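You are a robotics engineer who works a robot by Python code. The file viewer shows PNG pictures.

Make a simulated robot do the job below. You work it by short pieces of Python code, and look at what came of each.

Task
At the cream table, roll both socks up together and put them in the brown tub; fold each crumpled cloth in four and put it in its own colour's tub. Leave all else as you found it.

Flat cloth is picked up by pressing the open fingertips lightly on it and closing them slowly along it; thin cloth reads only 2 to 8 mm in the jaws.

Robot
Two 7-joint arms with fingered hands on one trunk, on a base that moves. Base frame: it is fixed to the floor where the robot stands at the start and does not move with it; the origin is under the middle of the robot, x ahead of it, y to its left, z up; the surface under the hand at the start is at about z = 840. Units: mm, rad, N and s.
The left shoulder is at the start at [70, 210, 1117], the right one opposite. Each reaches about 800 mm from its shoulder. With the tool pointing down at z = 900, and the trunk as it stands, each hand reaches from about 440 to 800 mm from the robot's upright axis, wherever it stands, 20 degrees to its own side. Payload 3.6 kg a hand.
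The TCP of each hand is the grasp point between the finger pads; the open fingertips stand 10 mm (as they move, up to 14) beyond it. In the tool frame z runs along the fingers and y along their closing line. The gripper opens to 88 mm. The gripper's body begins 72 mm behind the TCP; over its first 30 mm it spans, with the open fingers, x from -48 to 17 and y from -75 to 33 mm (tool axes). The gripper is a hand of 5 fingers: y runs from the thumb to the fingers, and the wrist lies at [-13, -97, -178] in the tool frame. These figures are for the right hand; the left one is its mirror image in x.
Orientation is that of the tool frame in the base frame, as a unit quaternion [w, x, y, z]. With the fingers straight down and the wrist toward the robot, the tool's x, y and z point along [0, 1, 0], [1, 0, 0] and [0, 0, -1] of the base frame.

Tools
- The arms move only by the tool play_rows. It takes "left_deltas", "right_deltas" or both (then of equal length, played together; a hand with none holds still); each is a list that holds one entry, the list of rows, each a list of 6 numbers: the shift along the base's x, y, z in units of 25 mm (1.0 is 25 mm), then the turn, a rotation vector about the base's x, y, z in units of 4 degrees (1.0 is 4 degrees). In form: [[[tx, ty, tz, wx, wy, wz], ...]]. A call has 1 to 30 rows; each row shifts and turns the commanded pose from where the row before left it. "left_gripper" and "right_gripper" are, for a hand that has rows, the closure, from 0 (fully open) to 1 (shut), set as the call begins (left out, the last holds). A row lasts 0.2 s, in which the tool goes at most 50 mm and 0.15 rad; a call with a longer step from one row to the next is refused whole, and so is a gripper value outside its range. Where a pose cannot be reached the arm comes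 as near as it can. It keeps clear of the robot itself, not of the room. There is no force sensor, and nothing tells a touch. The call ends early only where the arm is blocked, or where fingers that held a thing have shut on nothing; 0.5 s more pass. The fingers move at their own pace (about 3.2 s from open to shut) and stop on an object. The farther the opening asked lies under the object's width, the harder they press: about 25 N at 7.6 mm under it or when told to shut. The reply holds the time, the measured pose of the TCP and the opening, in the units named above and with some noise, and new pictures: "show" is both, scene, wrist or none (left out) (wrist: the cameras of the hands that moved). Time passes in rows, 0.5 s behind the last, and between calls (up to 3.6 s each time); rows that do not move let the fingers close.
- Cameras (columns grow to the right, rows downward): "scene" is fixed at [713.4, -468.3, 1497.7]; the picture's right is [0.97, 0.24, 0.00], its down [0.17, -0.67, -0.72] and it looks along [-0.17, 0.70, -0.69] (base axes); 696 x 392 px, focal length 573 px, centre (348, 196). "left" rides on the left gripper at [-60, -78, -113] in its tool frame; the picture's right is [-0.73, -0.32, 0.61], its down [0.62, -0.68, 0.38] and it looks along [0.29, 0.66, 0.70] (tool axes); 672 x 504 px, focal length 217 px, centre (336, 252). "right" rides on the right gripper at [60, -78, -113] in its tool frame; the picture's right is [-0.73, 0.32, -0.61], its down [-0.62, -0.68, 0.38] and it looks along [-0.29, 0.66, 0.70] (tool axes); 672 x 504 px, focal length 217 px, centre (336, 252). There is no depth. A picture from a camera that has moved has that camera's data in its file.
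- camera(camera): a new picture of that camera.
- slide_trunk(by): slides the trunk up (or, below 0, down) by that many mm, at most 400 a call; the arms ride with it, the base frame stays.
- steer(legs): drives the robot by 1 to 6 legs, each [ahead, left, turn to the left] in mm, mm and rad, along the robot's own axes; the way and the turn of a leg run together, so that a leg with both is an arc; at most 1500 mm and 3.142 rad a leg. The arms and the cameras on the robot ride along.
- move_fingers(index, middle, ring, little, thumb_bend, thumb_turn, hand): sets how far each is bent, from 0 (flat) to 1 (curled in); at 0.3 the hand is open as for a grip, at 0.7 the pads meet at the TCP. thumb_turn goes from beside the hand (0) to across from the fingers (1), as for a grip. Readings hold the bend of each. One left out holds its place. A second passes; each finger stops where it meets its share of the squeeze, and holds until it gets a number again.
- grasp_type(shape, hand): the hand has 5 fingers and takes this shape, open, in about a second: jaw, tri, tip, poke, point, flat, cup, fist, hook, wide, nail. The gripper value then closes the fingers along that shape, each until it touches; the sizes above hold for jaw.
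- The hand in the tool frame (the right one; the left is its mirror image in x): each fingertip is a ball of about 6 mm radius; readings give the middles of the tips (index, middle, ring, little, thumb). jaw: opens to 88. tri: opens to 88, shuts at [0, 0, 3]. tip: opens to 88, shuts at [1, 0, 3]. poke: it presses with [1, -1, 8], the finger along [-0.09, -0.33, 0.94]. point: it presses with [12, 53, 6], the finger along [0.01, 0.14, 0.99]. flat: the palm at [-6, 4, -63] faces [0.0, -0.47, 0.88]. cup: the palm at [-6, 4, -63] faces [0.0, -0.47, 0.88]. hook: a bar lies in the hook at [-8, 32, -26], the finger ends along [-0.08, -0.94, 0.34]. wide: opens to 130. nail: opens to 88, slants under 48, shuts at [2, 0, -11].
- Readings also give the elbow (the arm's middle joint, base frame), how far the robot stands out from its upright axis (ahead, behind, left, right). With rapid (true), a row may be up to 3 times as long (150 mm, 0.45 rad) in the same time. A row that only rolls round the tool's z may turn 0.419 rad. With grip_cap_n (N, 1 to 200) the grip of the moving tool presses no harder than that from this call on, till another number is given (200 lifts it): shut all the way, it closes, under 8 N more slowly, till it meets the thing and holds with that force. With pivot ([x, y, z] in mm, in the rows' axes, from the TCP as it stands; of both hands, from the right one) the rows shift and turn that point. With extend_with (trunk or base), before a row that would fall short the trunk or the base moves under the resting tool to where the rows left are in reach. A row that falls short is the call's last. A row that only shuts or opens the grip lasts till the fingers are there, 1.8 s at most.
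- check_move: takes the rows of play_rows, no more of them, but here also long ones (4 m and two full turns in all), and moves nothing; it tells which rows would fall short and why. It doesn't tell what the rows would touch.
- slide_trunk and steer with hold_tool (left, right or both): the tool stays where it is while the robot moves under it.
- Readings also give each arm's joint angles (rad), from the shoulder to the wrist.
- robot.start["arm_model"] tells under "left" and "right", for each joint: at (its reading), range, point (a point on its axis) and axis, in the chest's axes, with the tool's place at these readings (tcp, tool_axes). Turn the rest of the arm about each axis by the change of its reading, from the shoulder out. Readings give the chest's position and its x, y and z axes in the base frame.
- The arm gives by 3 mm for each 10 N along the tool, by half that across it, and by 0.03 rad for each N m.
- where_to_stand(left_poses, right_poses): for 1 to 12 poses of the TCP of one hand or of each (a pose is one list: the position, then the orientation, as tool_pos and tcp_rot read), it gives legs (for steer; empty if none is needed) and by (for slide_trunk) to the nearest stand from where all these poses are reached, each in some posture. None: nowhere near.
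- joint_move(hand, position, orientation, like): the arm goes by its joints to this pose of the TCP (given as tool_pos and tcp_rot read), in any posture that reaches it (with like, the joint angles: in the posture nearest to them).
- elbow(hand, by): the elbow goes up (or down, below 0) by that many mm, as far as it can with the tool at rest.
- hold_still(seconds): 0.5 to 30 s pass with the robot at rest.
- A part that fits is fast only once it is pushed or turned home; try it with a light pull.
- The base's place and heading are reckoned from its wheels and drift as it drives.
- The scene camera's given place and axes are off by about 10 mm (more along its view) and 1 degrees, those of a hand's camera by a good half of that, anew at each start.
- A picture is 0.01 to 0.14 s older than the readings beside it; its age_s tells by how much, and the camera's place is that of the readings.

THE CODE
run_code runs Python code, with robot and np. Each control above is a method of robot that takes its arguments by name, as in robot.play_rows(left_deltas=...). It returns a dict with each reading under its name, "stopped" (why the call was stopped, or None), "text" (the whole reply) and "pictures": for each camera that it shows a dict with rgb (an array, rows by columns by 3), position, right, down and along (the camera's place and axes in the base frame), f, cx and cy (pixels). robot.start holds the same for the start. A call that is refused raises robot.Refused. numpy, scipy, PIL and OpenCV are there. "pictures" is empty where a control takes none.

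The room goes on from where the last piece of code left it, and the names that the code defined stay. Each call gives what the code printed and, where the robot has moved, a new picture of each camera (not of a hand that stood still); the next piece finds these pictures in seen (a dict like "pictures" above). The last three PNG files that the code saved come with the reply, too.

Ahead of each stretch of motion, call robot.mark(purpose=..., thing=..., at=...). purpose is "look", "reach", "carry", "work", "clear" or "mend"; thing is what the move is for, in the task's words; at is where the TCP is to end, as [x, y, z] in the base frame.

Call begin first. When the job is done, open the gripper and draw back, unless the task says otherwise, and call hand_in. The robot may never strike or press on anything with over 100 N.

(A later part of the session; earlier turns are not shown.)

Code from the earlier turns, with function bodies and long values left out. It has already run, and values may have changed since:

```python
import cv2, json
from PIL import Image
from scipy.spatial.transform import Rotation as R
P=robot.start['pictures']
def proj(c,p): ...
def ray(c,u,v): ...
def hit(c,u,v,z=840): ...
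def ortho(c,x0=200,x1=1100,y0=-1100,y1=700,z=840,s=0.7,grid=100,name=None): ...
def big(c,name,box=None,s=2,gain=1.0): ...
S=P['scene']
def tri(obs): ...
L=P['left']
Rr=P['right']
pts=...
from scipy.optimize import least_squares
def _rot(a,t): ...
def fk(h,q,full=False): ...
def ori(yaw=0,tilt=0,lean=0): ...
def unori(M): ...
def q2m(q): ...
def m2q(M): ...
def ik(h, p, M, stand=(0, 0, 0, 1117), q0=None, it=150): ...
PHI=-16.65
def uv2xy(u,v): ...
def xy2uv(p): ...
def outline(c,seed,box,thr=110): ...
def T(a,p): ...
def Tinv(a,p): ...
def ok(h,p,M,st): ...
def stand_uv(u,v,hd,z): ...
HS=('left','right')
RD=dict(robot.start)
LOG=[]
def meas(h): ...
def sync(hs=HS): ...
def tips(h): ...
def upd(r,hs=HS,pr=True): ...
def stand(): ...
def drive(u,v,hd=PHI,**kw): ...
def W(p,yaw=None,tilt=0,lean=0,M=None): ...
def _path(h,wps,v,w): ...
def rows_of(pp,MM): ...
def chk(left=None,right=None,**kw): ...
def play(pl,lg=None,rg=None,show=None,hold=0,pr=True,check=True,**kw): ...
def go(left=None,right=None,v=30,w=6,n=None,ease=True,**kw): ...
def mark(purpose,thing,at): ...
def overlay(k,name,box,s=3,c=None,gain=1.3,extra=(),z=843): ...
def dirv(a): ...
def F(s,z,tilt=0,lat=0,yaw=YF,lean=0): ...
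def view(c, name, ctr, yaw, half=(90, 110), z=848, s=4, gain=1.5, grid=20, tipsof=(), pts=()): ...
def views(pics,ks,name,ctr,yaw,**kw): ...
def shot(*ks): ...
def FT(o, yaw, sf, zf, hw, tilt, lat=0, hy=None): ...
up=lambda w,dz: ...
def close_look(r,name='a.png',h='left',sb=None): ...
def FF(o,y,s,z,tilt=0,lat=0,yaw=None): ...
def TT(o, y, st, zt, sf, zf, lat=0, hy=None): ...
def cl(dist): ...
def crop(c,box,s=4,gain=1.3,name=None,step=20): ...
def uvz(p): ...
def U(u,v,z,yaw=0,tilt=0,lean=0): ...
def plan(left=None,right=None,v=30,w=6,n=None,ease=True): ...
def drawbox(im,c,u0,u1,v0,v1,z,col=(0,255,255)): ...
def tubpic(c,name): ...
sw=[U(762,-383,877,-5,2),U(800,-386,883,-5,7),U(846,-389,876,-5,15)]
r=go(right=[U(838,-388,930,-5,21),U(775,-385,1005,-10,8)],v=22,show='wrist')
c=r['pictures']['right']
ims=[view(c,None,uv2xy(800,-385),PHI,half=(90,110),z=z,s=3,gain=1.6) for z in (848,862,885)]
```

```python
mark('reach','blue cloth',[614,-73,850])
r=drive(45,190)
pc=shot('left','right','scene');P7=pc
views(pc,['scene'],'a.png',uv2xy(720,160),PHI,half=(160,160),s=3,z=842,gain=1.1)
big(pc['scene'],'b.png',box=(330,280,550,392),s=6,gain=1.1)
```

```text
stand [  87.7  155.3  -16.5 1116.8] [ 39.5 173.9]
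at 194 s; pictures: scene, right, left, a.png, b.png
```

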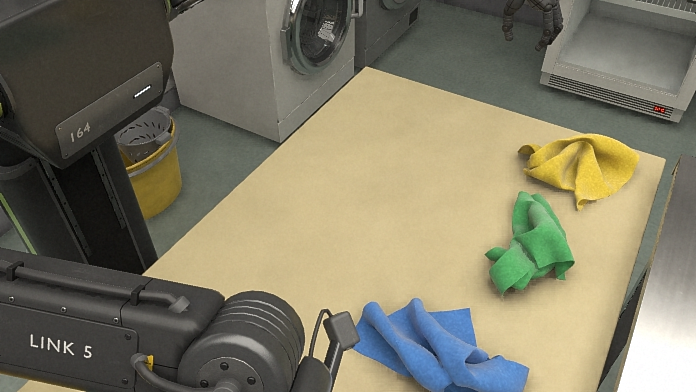

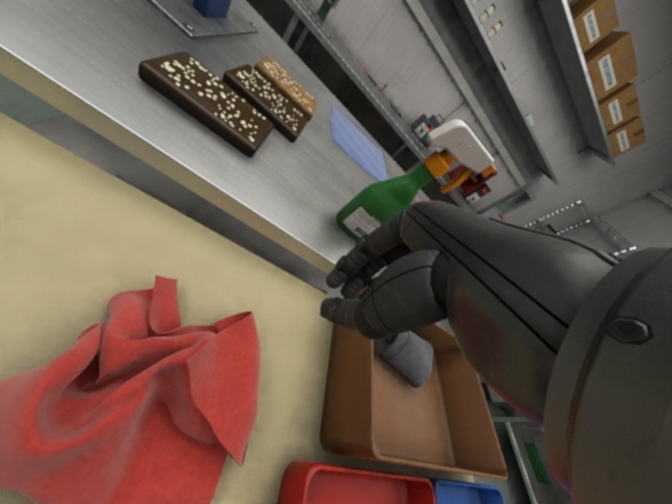

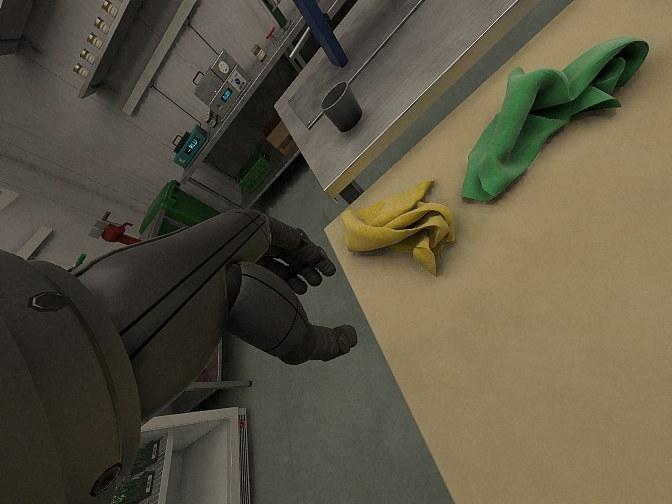

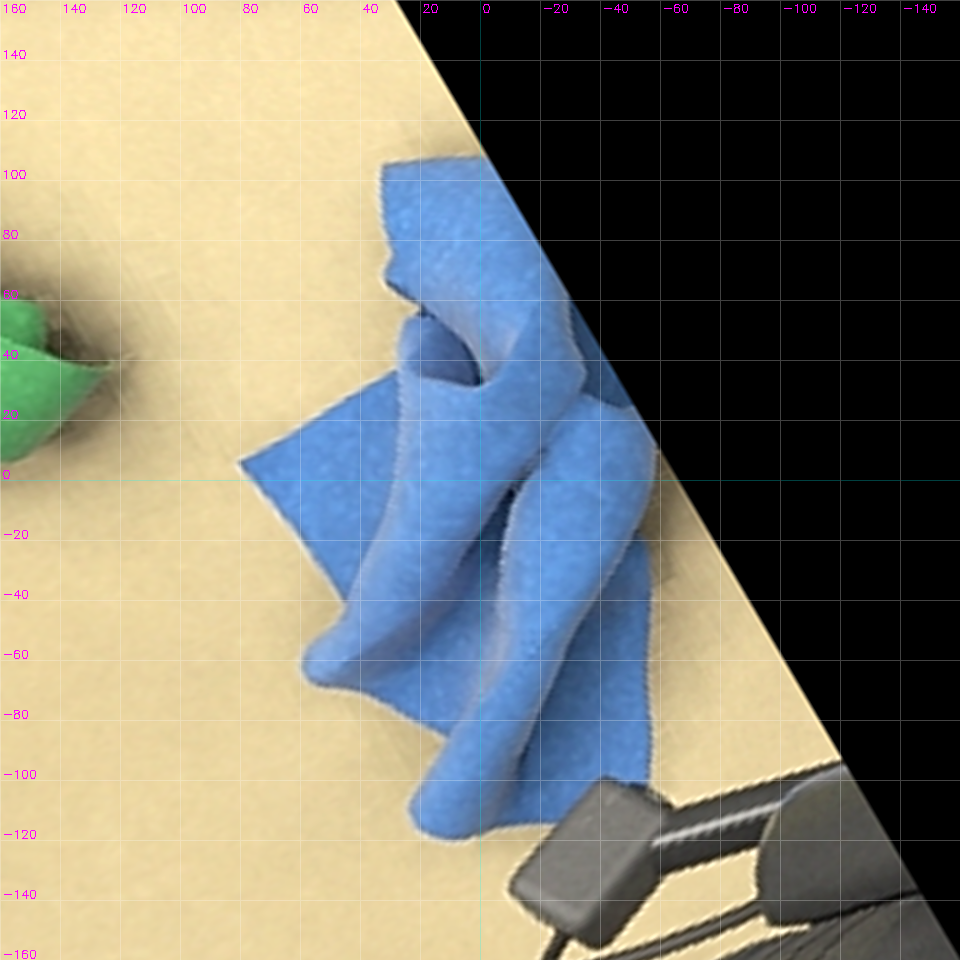

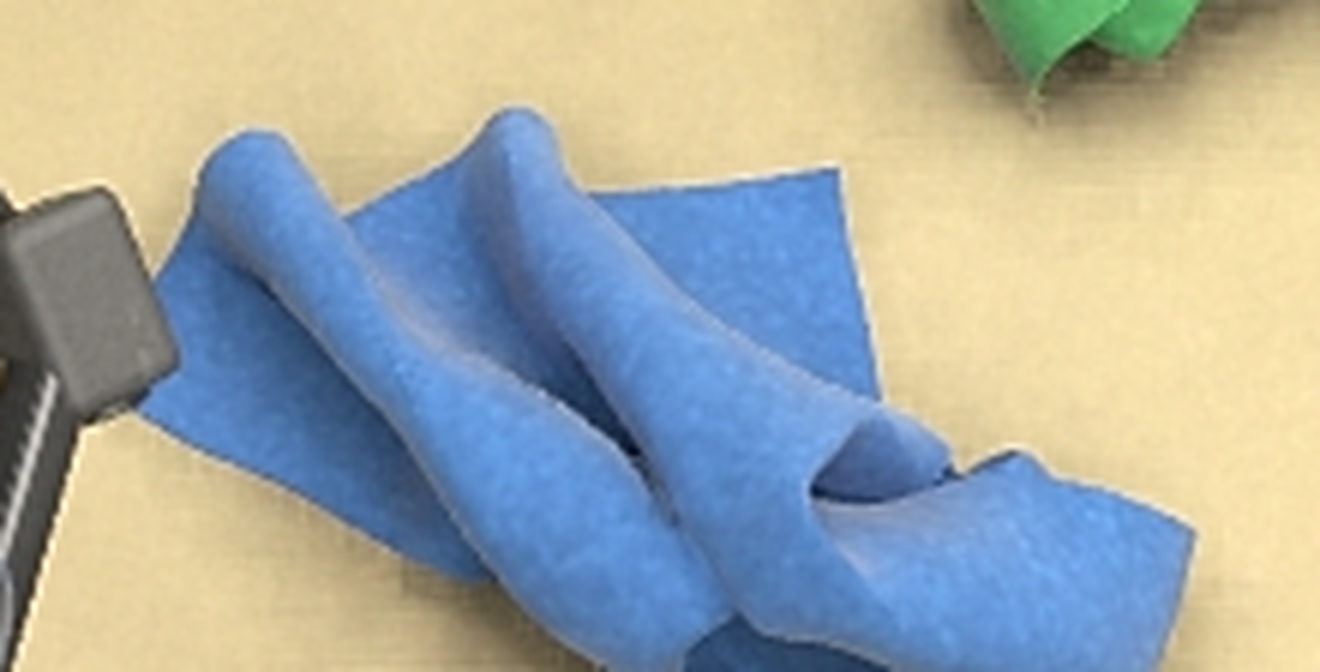

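```python
def pin(corner,e_ang,n_ang,a=15,b=12):
    # corner (u,v); e_ang: direction along the held edge; n_ang: inward normal (table frame)
    return np.array(corner,float)+a*dirv(e_ang)+b*dirv(n_ang)
A_=pin((726,240),218,-52);B_=pin((607,104),90,0);print(A_,B_)
Lp=[U(680,400,985,-35),U(*A_,915,-52),U(*A_,882,-52)];Rp=[U(680,0,985,-5),U(*B_,915,0),U(*B_,882,0)]
chk(left=Lp,right=Rp)
r=go(left=Lp,right=Rp,v=28,lg=cl(32),rg=cl(32),grip_cap_n=20,show='both')
def corner_views(pics,name='a.png',z=841,half=55,hs=HS,s=5,gain=1.2):
    ims=[view(pics[h],None,meas(h)[0][:2],PHI,half=(half,half),z=z,s=s,gain=gain*(1.35 if h=='left' else 1),grid=10,tipsof=[h]) for h in hs]
    Image.fromarray(np.hstack(ims)).save(name)
    for h in hs: print(h,'TCP uv',xy2uv(meas(h)[0]).round(1))
corner_views(r['pictures'])
```

```text
[721.5677764  221.30894883] [619. 119.]
18 rows: every row is in reach
left fingertips at the last pose, as now bent (base frame): [[759.0, -19.0, 878.0], [773.0, -15.0, 879.0], [786.0, -10.0, 882.0], [799.0, -7.0, 893.0], [745.0, 31.0, 880.0]]
right fingertips at the last pose, as now bent (base frame): [[638.0, -61.0, 878.0], [634.0, -75.0, 879.0], [630.0, -88.0, 882.0], [627.0, -101.0, 892.0], [617.0, -60.0, 879.0]]
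t=199.6 left p=[755.2   6.3 881.7] err=[ 0.5  1.  -0.3] ori=[-68.4   0.2  -0. ] w=18.2 tipz=[872.  873.2 875.7 885.5 873.3]
t=199.6 right p=[627.4 -63.4 882.2] err=[ 0.3 -0.1  0.2] ori=[-16.7  -0.1   0.2] w=18.5 tipz=[872.7 873.1 876.2 886.4 872.9]
left TCP uv [721.7 222.4]
right TCP uv [619.3 119. ]
at 200 s; pictures: scene, right, left, a.png
```

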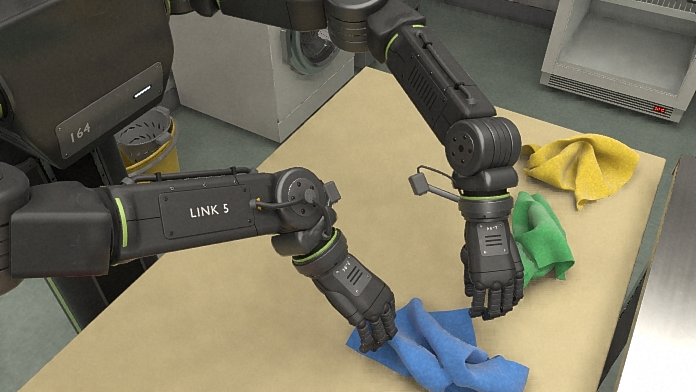

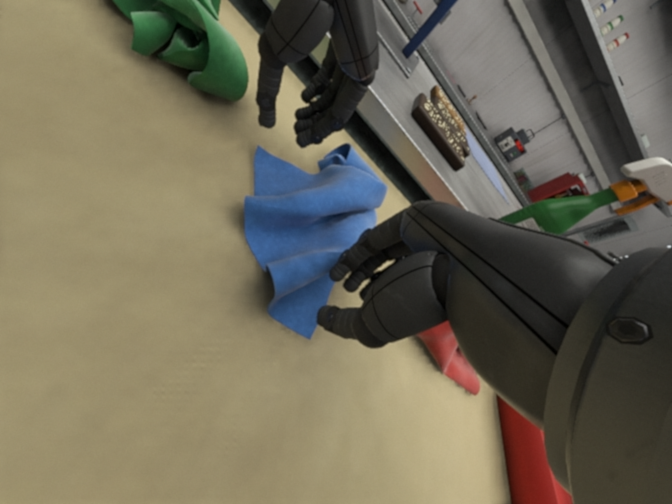

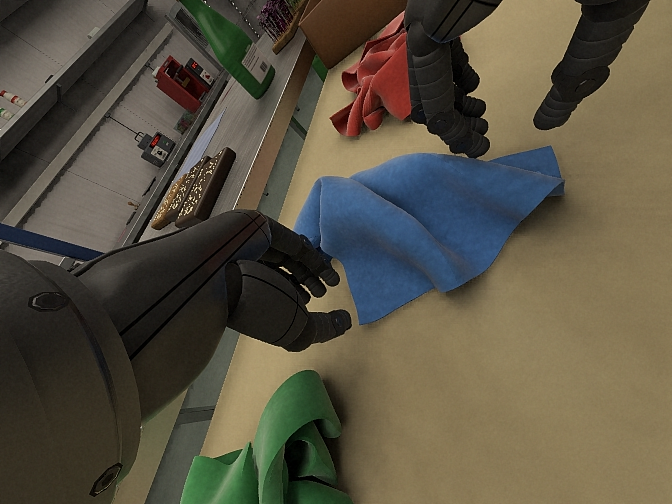

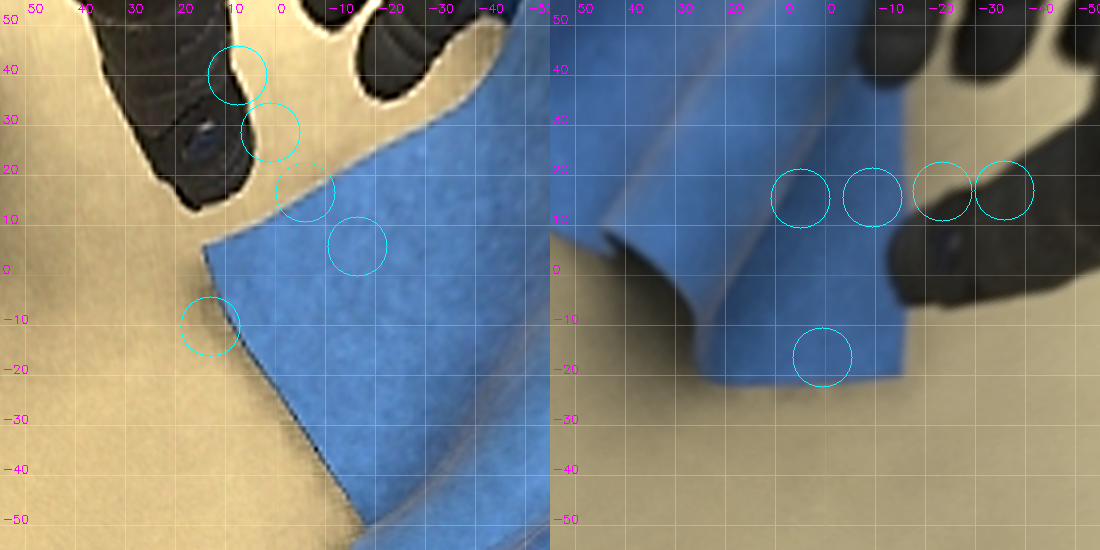

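```python
P8=r['pictures']
def tipcheck(pics,h,box,s=8,hands=None,cam=None):
    c=pics[cam or h];im=crop(c,box,s=s,gain=2.2 if (cam or h)=='left' else 1.7,step=10)
    for hh in (hands or [h]):
        q,d=proj(c,tips(hh))
        for x,dd in zip(q,d): cv2.circle(im,(int((x[0]-box[0]+.5)*s),int((x[1]-box[1]+.5)*s)),int(6*c['f']/dd*s),(0,255,255),1)
    return im
Image.fromarray(np.hstack([tipcheck(P8,'left',(290,255,370,345)),tipcheck(P8,'right',(302,255,382,345))])).save('a.png')
Image.fromarray(np.hstack([tipcheck(P8,'left',(440,80,580,170),s=6,hands=['right']),tipcheck(P8,'right',(240,70,340,160),s=6,hands=['left'])])).save('b.png')
Image.fromarray(tipcheck(P8,'left',(340,280,540,370),s=7,hands=HS,cam='scene')).save('c.png')
```

```text
at 200 s; pictures: a.png, b.png, c.png
```

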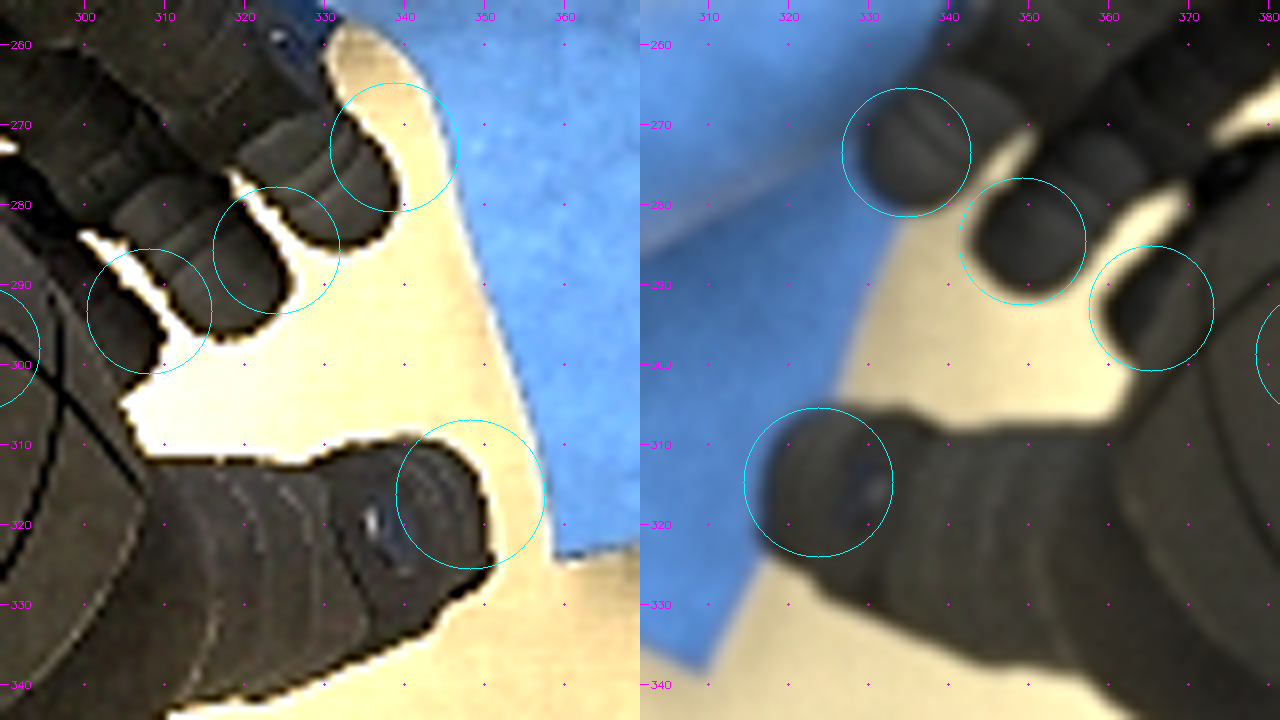

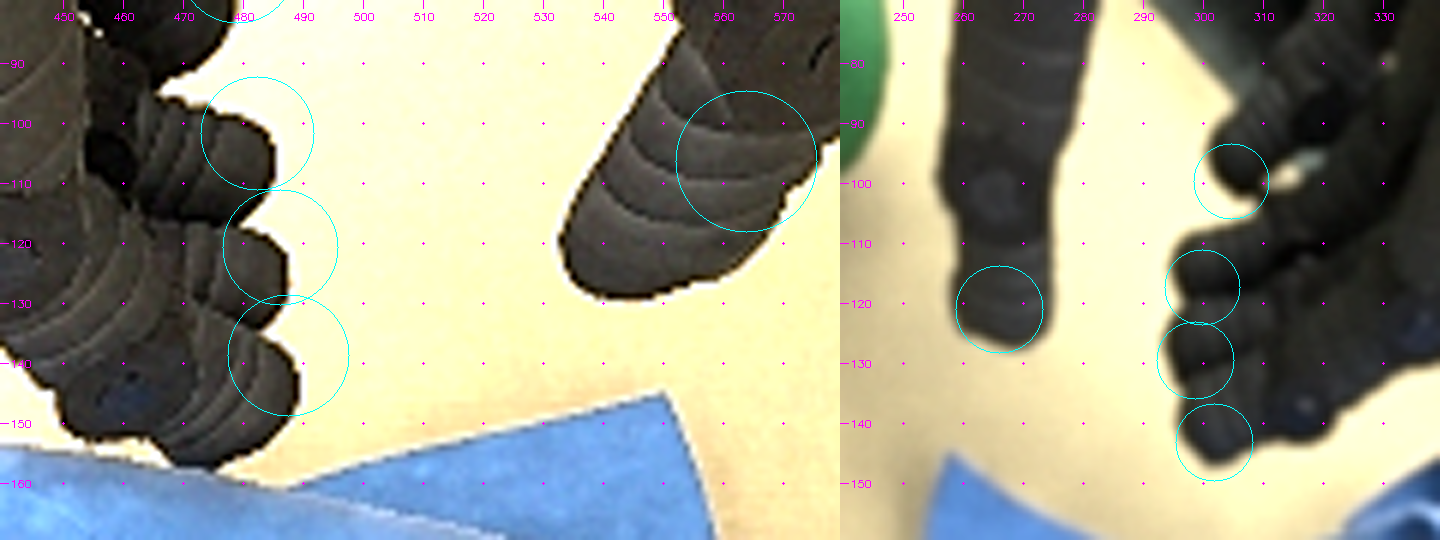

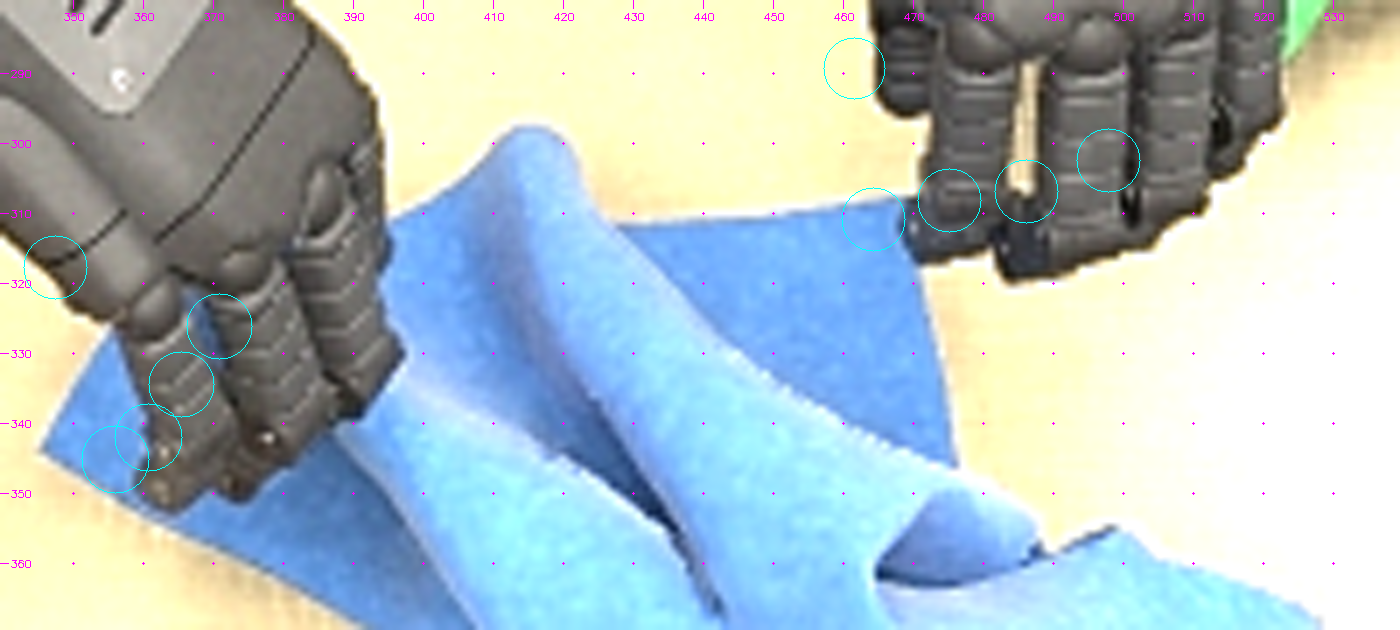

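```python
def adj(c,x):
    # x: shift (mm) and turn (deg) in the camera's own axes
    B=np.array([c['right'],c['down'],c['along']],float).T;U_,_,Vt=np.linalg.svd(B);B=U_@Vt
    B2=B@R.from_rotvec(np.radians(x[3:6])).as_matrix()
    return dict(c,position=np.array(c['position'])+B@x[:3],right=B2[:,0],down=B2[:,1],along=B2[:,2])
def drift(c,d,ctr=(600,100)):
    Rz=R.from_euler('z',d[2],degrees=True).as_matrix();o=np.array([*ctr,0.])
    return dict(c,position=Rz@(np.array(c['position'])-o)+o+[d[0],d[1],0],right=Rz@c['right'],down=Rz@c['down'],along=Rz@c['along'])
TL,TR=tips('left'),tips('right')
known=[('left',TL[0],(332,278.3)),('left',TL[1],(318.5,289.7)),('left',TL[4],(342,318.5)),('left',TR[0],(480.5,145.5)),('left',TR[1],(479,126)),('left',TR[2],(477,107)),('left',TR[4],(545,118)),
('right',TR[0],(335.8,273.5)),('right',TR[1],(349.8,284.5)),('right',TR[4],(325,315)),('right',TL[4],(266.8,120.5)),('right',TL[0],(302.5,140.5)),
('scene',TL[4],(468.7,291.5)),('scene',TL[0],(472.5,313))]
o5=lambda u,v,s:(u/s-.5,v/s-.5)
free={'A':[('scene',S,0,o5(1032,678,2.2)),('left',P['left'],1,o5(869,278,2)),('right',P['right'],1,o5(424,211,2)),('left',P8['left'],0,(358.6,324.3)),('right',P8['right'],0,(258,144.5))],
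'B':[('scene',S,0,(345.3,344)),('left',P8['left'],0,(550.3,144.8)),('right',P8['right'],0,(309.7,338.8))],
'FL':[('scene',S,0,o5(1464,350,2.2)),('left',P7['left'],0,(323.3,228.5))],
'NL':[('scene',S,0,(365.7,66.3)),('left',P['left'],1,o5(455,960,2))]}
for k in ('Rcuff_near','Rcuff_far','toe1','toe2','ytip'):
    free[k]=[({id(S):'scene',id(L):'left',id(Rr):'right'}[id(c)],c,0 if c is S else 1,(u-.5,v-.5)) for c,u,v in pts[k]]
names=list(free);x0=np.r_[np.zeros(21),np.ravel([hit(free[k][0][1],*free[k][0][3],841) for k in names])]
zp={'A':841,'B':841,'FL':839,'NL':839,'Rcuff_near':843,'Rcuff_far':842,'toe1':842,'toe2':842,'ytip':843}
def res(x):
    X={'left':x[:6],'right':x[6:12],'scene':x[12:18]};out=[]
    for k,p,o in known: out+=list((proj(adj(P8[k],X[k]),p)[0]-o)/1.3)
    for i,n in enumerate(names):
        p=x[21+3*i:24+3*i];out.append((p[2]-zp[n])/1.5)
        for k,c,st,o in free[n]:
            cc=adj(c,X[k]);cc=drift(cc,x[18:21]) if st else cc
            out+=list((proj(cc,p)[0]-o)/0.7)
    return np.r_[out,x[:3]/5,x[3:6]/.6,x[6:9]/5,x[9:12]/.6,x[12:15]/15,x[15:18]/1.2,x[18:20]/15,x[20]/1.5]
s_=least_squares(res,x0,loss='soft_l1');x=s_.x
print(x[:21].round(2));print(np.abs(res(x)).max().round(1),np.std(res(x)).round(2))
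for i,n in enumerate(names): print(n,uvz(x[21+3*i:24+3*i]))
CAL={'left':x[:6].copy(),'right':x[6:12].copy(),'scene':x[12:18].copy()};SD=np.zeros(3)
def cal(pics):
    out={}
    for k,c in pics.items():
        if c.get('cal'): out[k]=c;continue
        cc=adj(c,CAL[k]);cc=drift(cc,SD) if k=='scene' else cc;cc['cal']=True;out[k]=cc
    return out
_upd=upd
def upd(r,hs=HS,pr=True):
    r['pictures']=cal(r['pictures']);return _upd(r,hs,pr)
def shot(*ks):
    out={}
    for k in ks: out.update(robot.camera(camera=k)['pictures'])
    return cal(out)
corner_views(cal(P8))
```

```text
[ 4.16 -3.47 -1.84 -0.33  0.01 -0.43 -1.98  0.03  2.57 -0.12  0.45 -0.57
 -6.06 -3.67  8.14 -0.28 -0.14 -0.2  -1.03  3.05  0.26]
6.7 0.95
A [718. 235. 847.]
B [600. 103. 841.]
FL [895. 713. 839.]
NL [288. 711. 839.]
Rcuff_near [531. 224. 845.]
Rcuff_far [611. 219. 842.]
toe1 [346. 312. 842.]
toe2 [372. 276. 842.]
ytip [797. 502. 843.]
left TCP uv [721.7 222.4]
right TCP uv [619.3 119. ]
at 200 s; pictures: a.png
```

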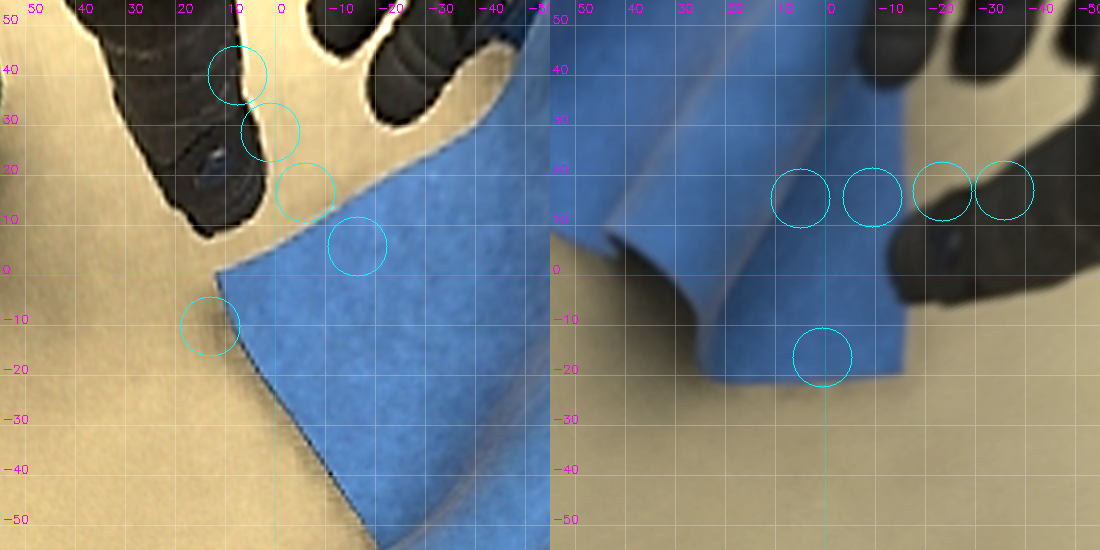

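```python
A_=pin((718,235),215,-55,17,12);B_=pin((600,103),90,0,16,12)
mark('reach','blue cloth',U(*B_,848)[0])
r=go(left=[U(*A_,866,-55),U(*A_,848.5,-55)],right=[U(*B_,866,0),U(*B_,848.5,0)],v=9,show='both')
def two(pics,name='b.png',box=(250,200,420,370),s=4):
    Image.fromarray(np.hstack([crop(pics['left'],box,s=s,gain=1.8,step=1000),crop(pics['right'],(672-box[2],box[1],672-box[0],box[3]),s=s,gain=1.3,step=1000)])).save(name)
two(r['pictures'])
```

```text
t=201.2 left p=[742.9   3.7 850.9] err=[0.  1.  2.4] ori=[-71.7   0.3  -0.1] w=18.4 tipz=[840.9 842.4 845.  854.8 842.5]
t=201.2 right p=[619.9 -61.1 850.8] err=[-0.5  0.2  2.3] ori=[-16.7   0.1   0.2] w=18.5 tipz=[841.4 841.8 844.9 855.1 841.5]
at 201 s; pictures: scene, right, left, b.png
```

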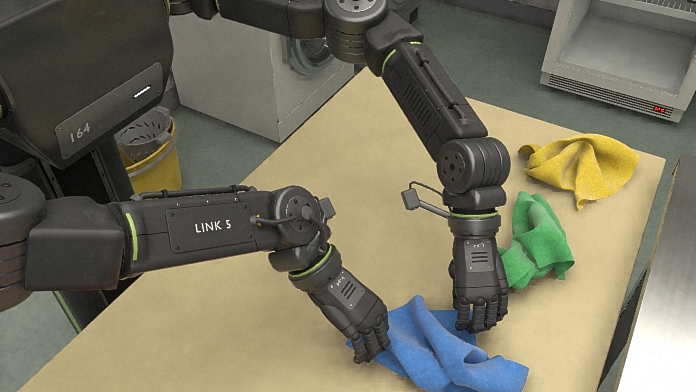

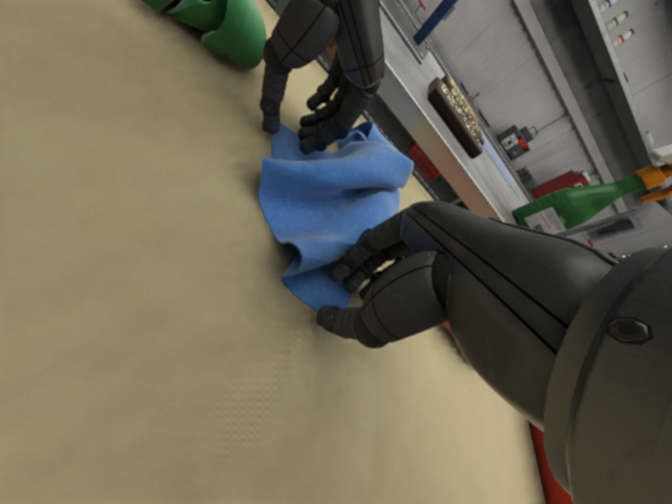

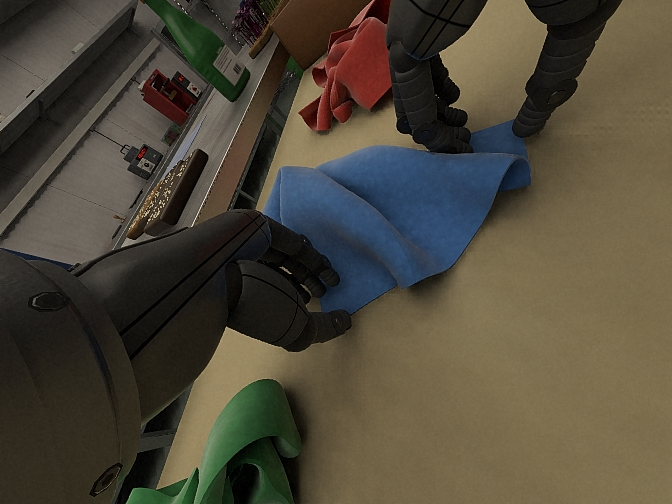

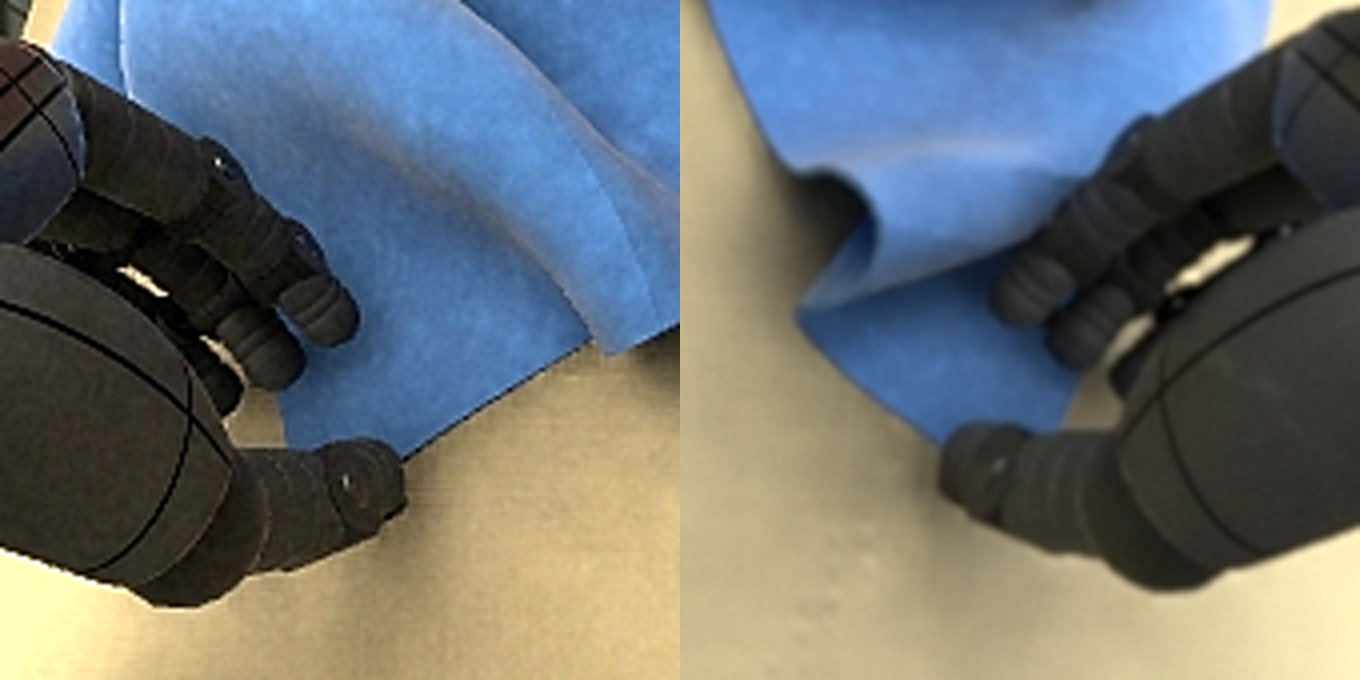

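```python
r=go(left=[U(*(A_+3*dirv(-55)),849,-55)],right=[U(*(B_+[3,0]),849,0)],n=3,hold=3,lg=1,rg=1,show='both')
two(r['pictures'])
for h in HS: print(RD[h+'_fingertips'])
```

```text
t=203.0 left p=[7.439e+02 6.000e-01 8.506e+02] err=[0.1 0.8 1.6] ori=[-71.7   0.2  -0.1] w=0.0 tipz=[841.4 841.1 844.  854.5 843.4]
t=203.0 right p=[622.9 -61.5 850.3] err=[-0.4  0.7  1.3] ori=[-16.7  -0.1   0.2] w=0.0 tipz=[841.6 841.1 843.5 854.1 843.6]
[[-5.0, 1.0, 3.2], [11.3, 0.2, 3.5], [23.3, -0.7, 0.5], [36.2, 1.4, -10.0], [1.3, 3.5, 1.2]]
[[6.7, -0.9, 2.7], [-8.7, 1.8, 3.2], [-23.4, -2.0, 0.7], [-36.0, 0.6, -9.9], [-1.2, 2.1, 0.7]]
at 203 s; pictures: scene, right, left, b.png
```

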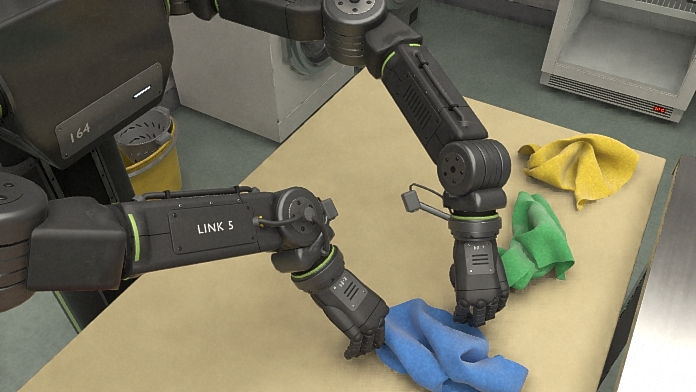

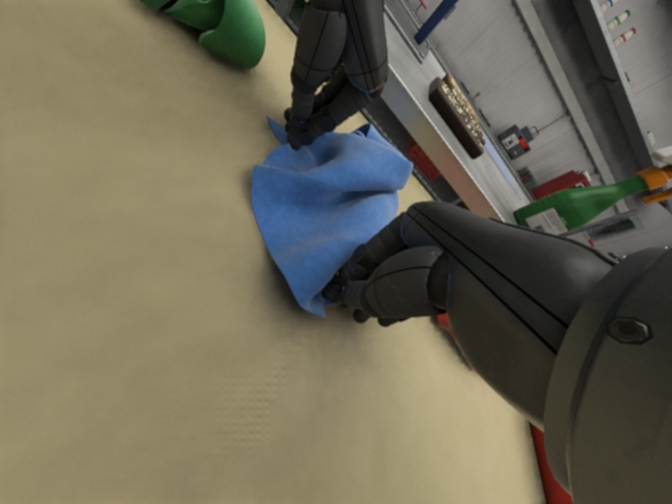

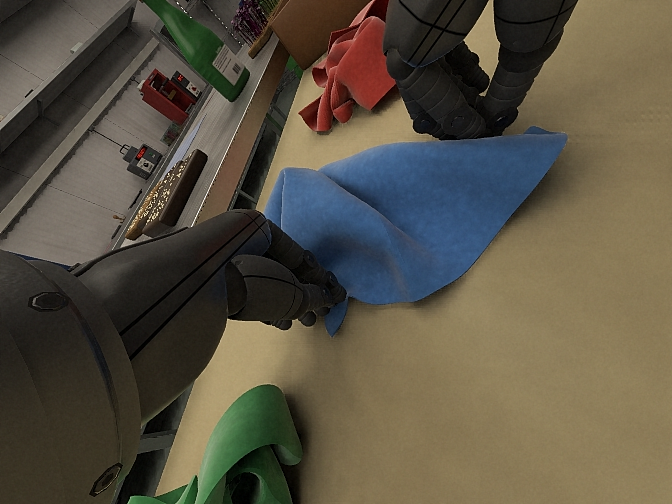

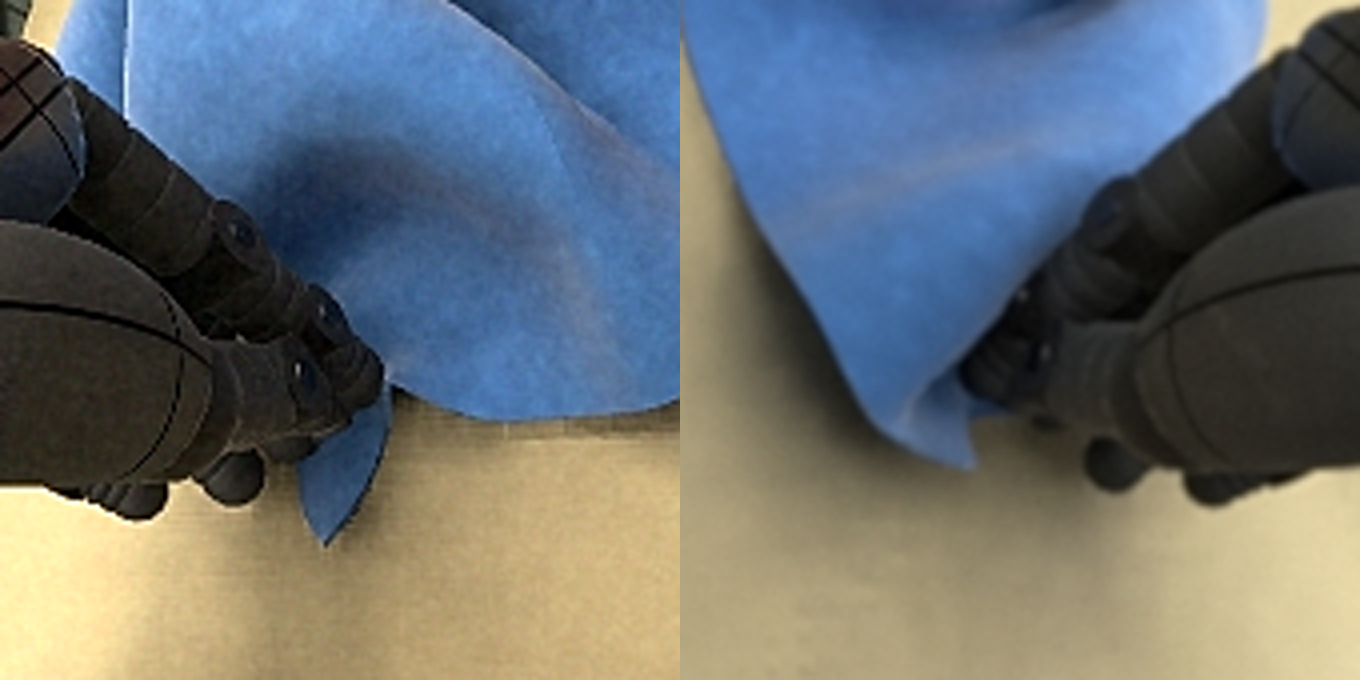

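```python
mark('work','spread blue cloth',U(*B_,880)[0])
r=go(left=[U(*(A_+3*dirv(-55)),876,-55)],right=[U(*(B_+[3,0]),876,0)],v=9,show='both')
two(r['pictures'])
for h in HS: print(RD[h+'_fingertips'])
```

```text
t=204.8 left p=[744.2   1.  876.2] err=[0.4 1.2 0.2] ori=[-71.7   0.1  -0.1] w=0.0 tipz=[865.9 867.7 869.1 880.2 870.1]
t=204.8 right p=[623.8 -62.2 876.4] err=[0.5 0.  0.4] ori=[-16.7  -0.1   0.2] w=0.0 tipz=[867.3 867.6 869.2 879.8 870.6]
[[-5.8, 3.0, 4.3], [10.0, 1.2, 2.5], [22.8, 1.9, 1.1], [36.2, 4.5, -10.1], [1.3, 1.9, 0.1]]
[[6.1, -1.2, 3.1], [-9.6, 2.7, 2.8], [-22.9, 1.8, 1.1], [-34.9, 4.4, -9.5], [-2.1, 0.3, -0.2]]
at 205 s; pictures: scene, right, left, b.png
```

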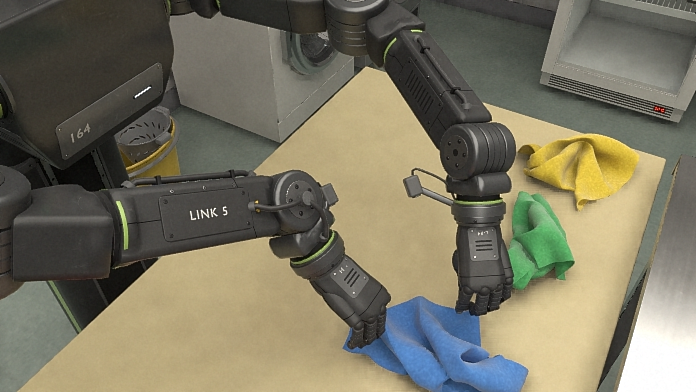

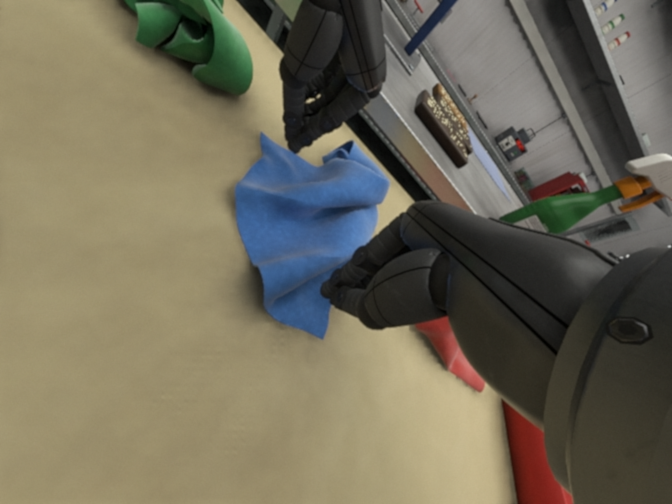

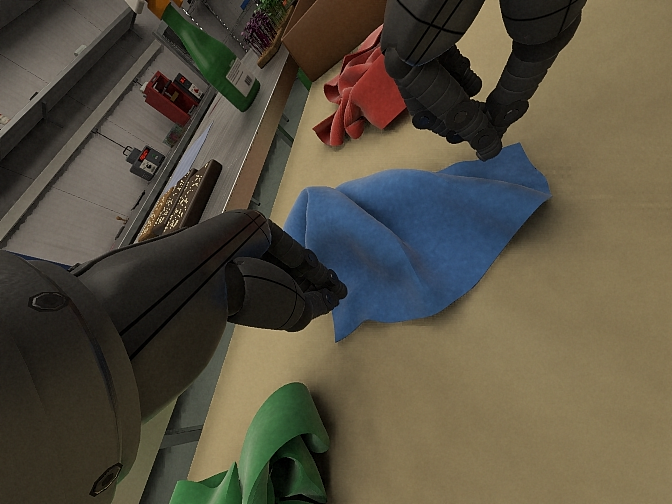

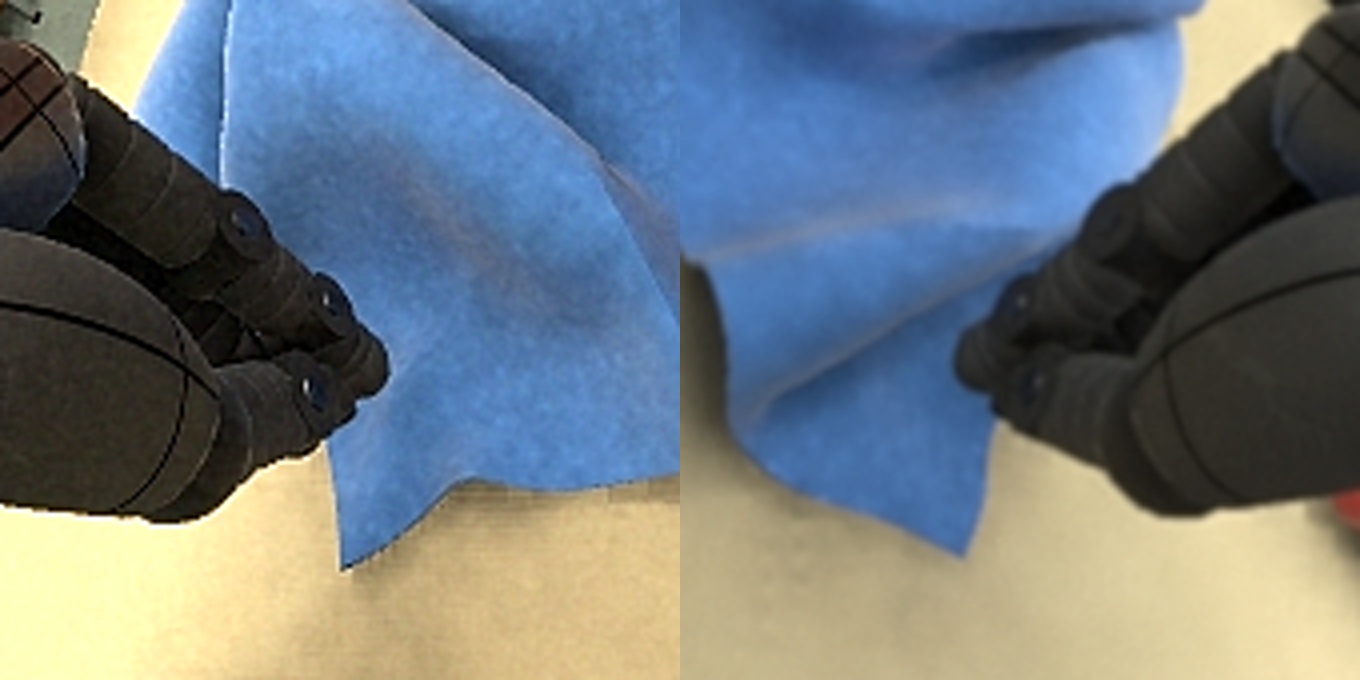

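```python
pc=shot('left','right','scene')
corner_views(pc,z=843)
for h in HS:
    Z=np.array([np.r_[np.array(l[h+'_fingertips'])[0,1]-np.array(l[h+'_fingertips'])[4,1],np.array(l[h+'_fingertips'])[:,2]] for l in LOG if h+'_fingertips' in l]);Z=np.unique(Z,axis=0)
    for lo,hi in ((8,16),(16,26),(26,42),(42,65),(65,110)):
        m=(Z[:,0]>lo)&(Z[:,0]<=hi);print(h,lo,hi,m.sum(),Z[m,1:].mean(0).round(1))
crop(pc['left'],(300,280,400,360),s=7,gain=1.8,step=10,name='b.png');crop(pc['right'],(225,110,345,350),s=4,gain=1.3,step=10,name='c.png')
```

```text
left TCP uv [712.7 214.2]
right TCP uv [615.5 119.1]
left 8 16 5 [ 4.4  3.3  0.4 -9.9  3.1]
left 16 26 10 [ 4.2  4.   0.7 -9.6  3.5]
left 26 42 5 [  3.5   3.    0.4 -10.    2.6]
left 42 65 15 [  3.4   3.1   0.1 -10.2   2.5]
left 65 110 4 [  3.3   3.4  -0.2 -14.    2.6]
right 8 16 5 [  4.    4.1   0.9 -10.4   3.2]
right 16 26 3 [ 3.   3.7 -0.1 -9.9  3.1]
right 26 42 6 [  3.2   2.8   1.3 -10.1   2.1]
right 42 65 3 [  2.9   3.4   0.3 -10.4   2.2]
right 65 110 3 [  2.7   2.9  -0.2 -15.2   1.2]
at 205 s; pictures: a.png, b.png, c.png
```

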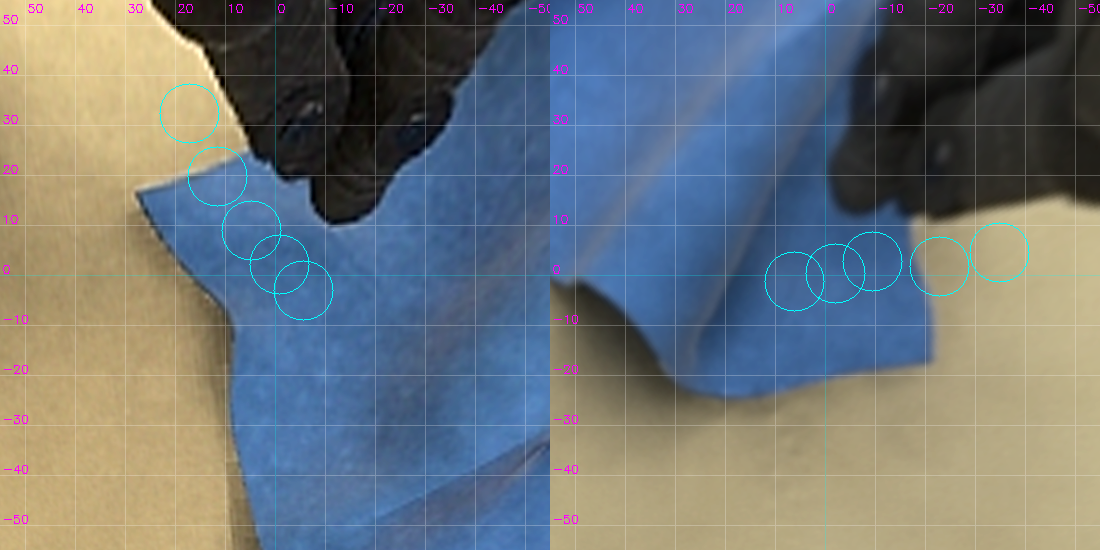

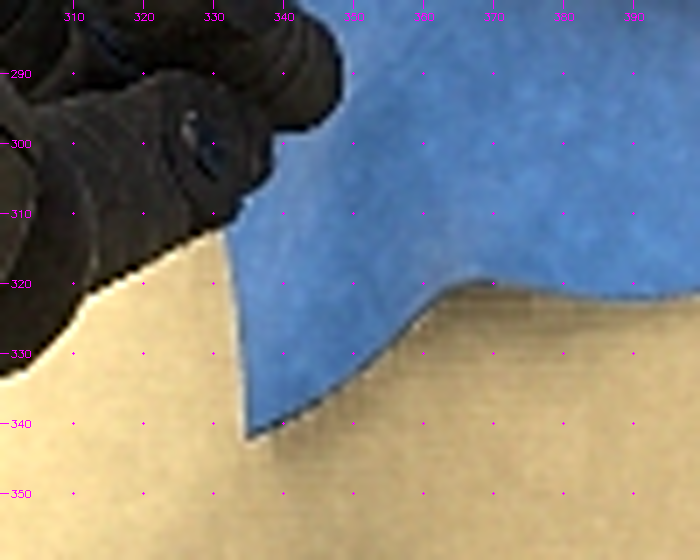

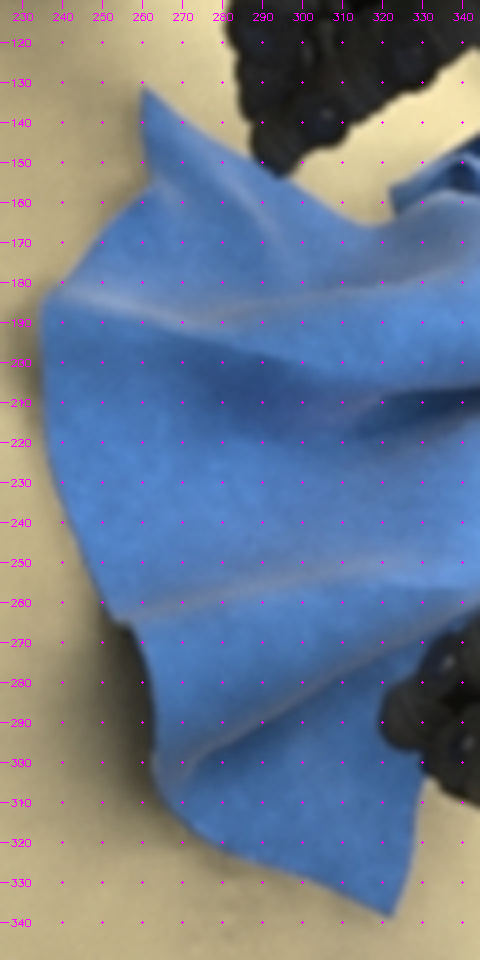

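```python
pA,e=tri([(pc['left'],334.8,342),(pc['right'],260.3,130.5)]);print(uvz(pA),e)
pB,e=tri([(pc['left'],520.5,143),(pc['right'],322.5,339)]);print(uvz(pB),e)
tA=xy2uv(pA)+14*dirv(-161)+13*dirv(-71);tB=xy2uv(pB)+[10,14]
D=35;A_=tA+D/2*dirv(-68);B_=tB+D/2*dirv(5);print(A_,B_)
mark('mend','blue cloth corners',U(*B_,848)[0])
chk(left=[U(*A_,872,-68,3),U(*A_,848,-68,3)],right=[U(*B_,872,5,3),U(*B_,848,5,3)])
r=go(left=[U(*A_,874,-68,3),U(*A_,847.8,-68,3)],right=[U(*B_,874,5,3),U(*B_,847.8,5,3)],n=8,lg=cl(D+1),rg=cl(D+1),show='both')
two(r['pictures'])
for h in HS: print(RD[h+'_fingertips'])
```

```text
[728. 242. 844.] [[0.2, 0.4], [0.4, 0.0]]
[599.  96. 840.] [[-0.5, -0.5], [-0.6, 0.1]]
[725.43574017 209.1042183 ] [626.5496763  111.88188189]
5 rows: every row is in reach
left fingertips at the last pose, as now bent (base frame): [[747.0, -11.0, 844.0], [765.0, -6.0, 845.0], [778.0, -8.0, 847.0], [791.0, -7.0, 858.0], [756.0, -8.0, 848.0]]
right fingertips at the last pose, as now bent (base frame): [[634.0, -65.0, 845.0], [632.0, -82.0, 845.0], [630.0, -95.0, 847.0], [629.0, -107.0, 859.0], [632.0, -74.0, 848.0]]
t=207.6 left p=[755.1  -7.  851.6] err=[0.2 0.5 3.8] ori=[-84.5   2.9  -0.1] w=24.5 tipz=[843.1 843.9 845.9 856.  842.2]
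t=207.6 right p=[631.6 -72.2 851.5] err=[-0.7  0.1  3.7] ori=[-11.9   2.8  -0. ] w=22.3 tipz=[842.6 843.  845.3 856.9 842.8]
[[-5.1, 16.1, 3.3], [9.1, 18.1, 2.6], [22.8, 18.2, 0.6], [35.3, 20.0, -9.5], [0.9, -17.7, 2.5]]
[[5.7, 17.6, 3.8], [-9.7, 18.0, 3.4], [-22.0, 18.4, 1.1], [-36.1, 20.6, -10.4], [-0.1, -17.0, 1.9]]
at 208 s; pictures: scene, right, left, b.png
```

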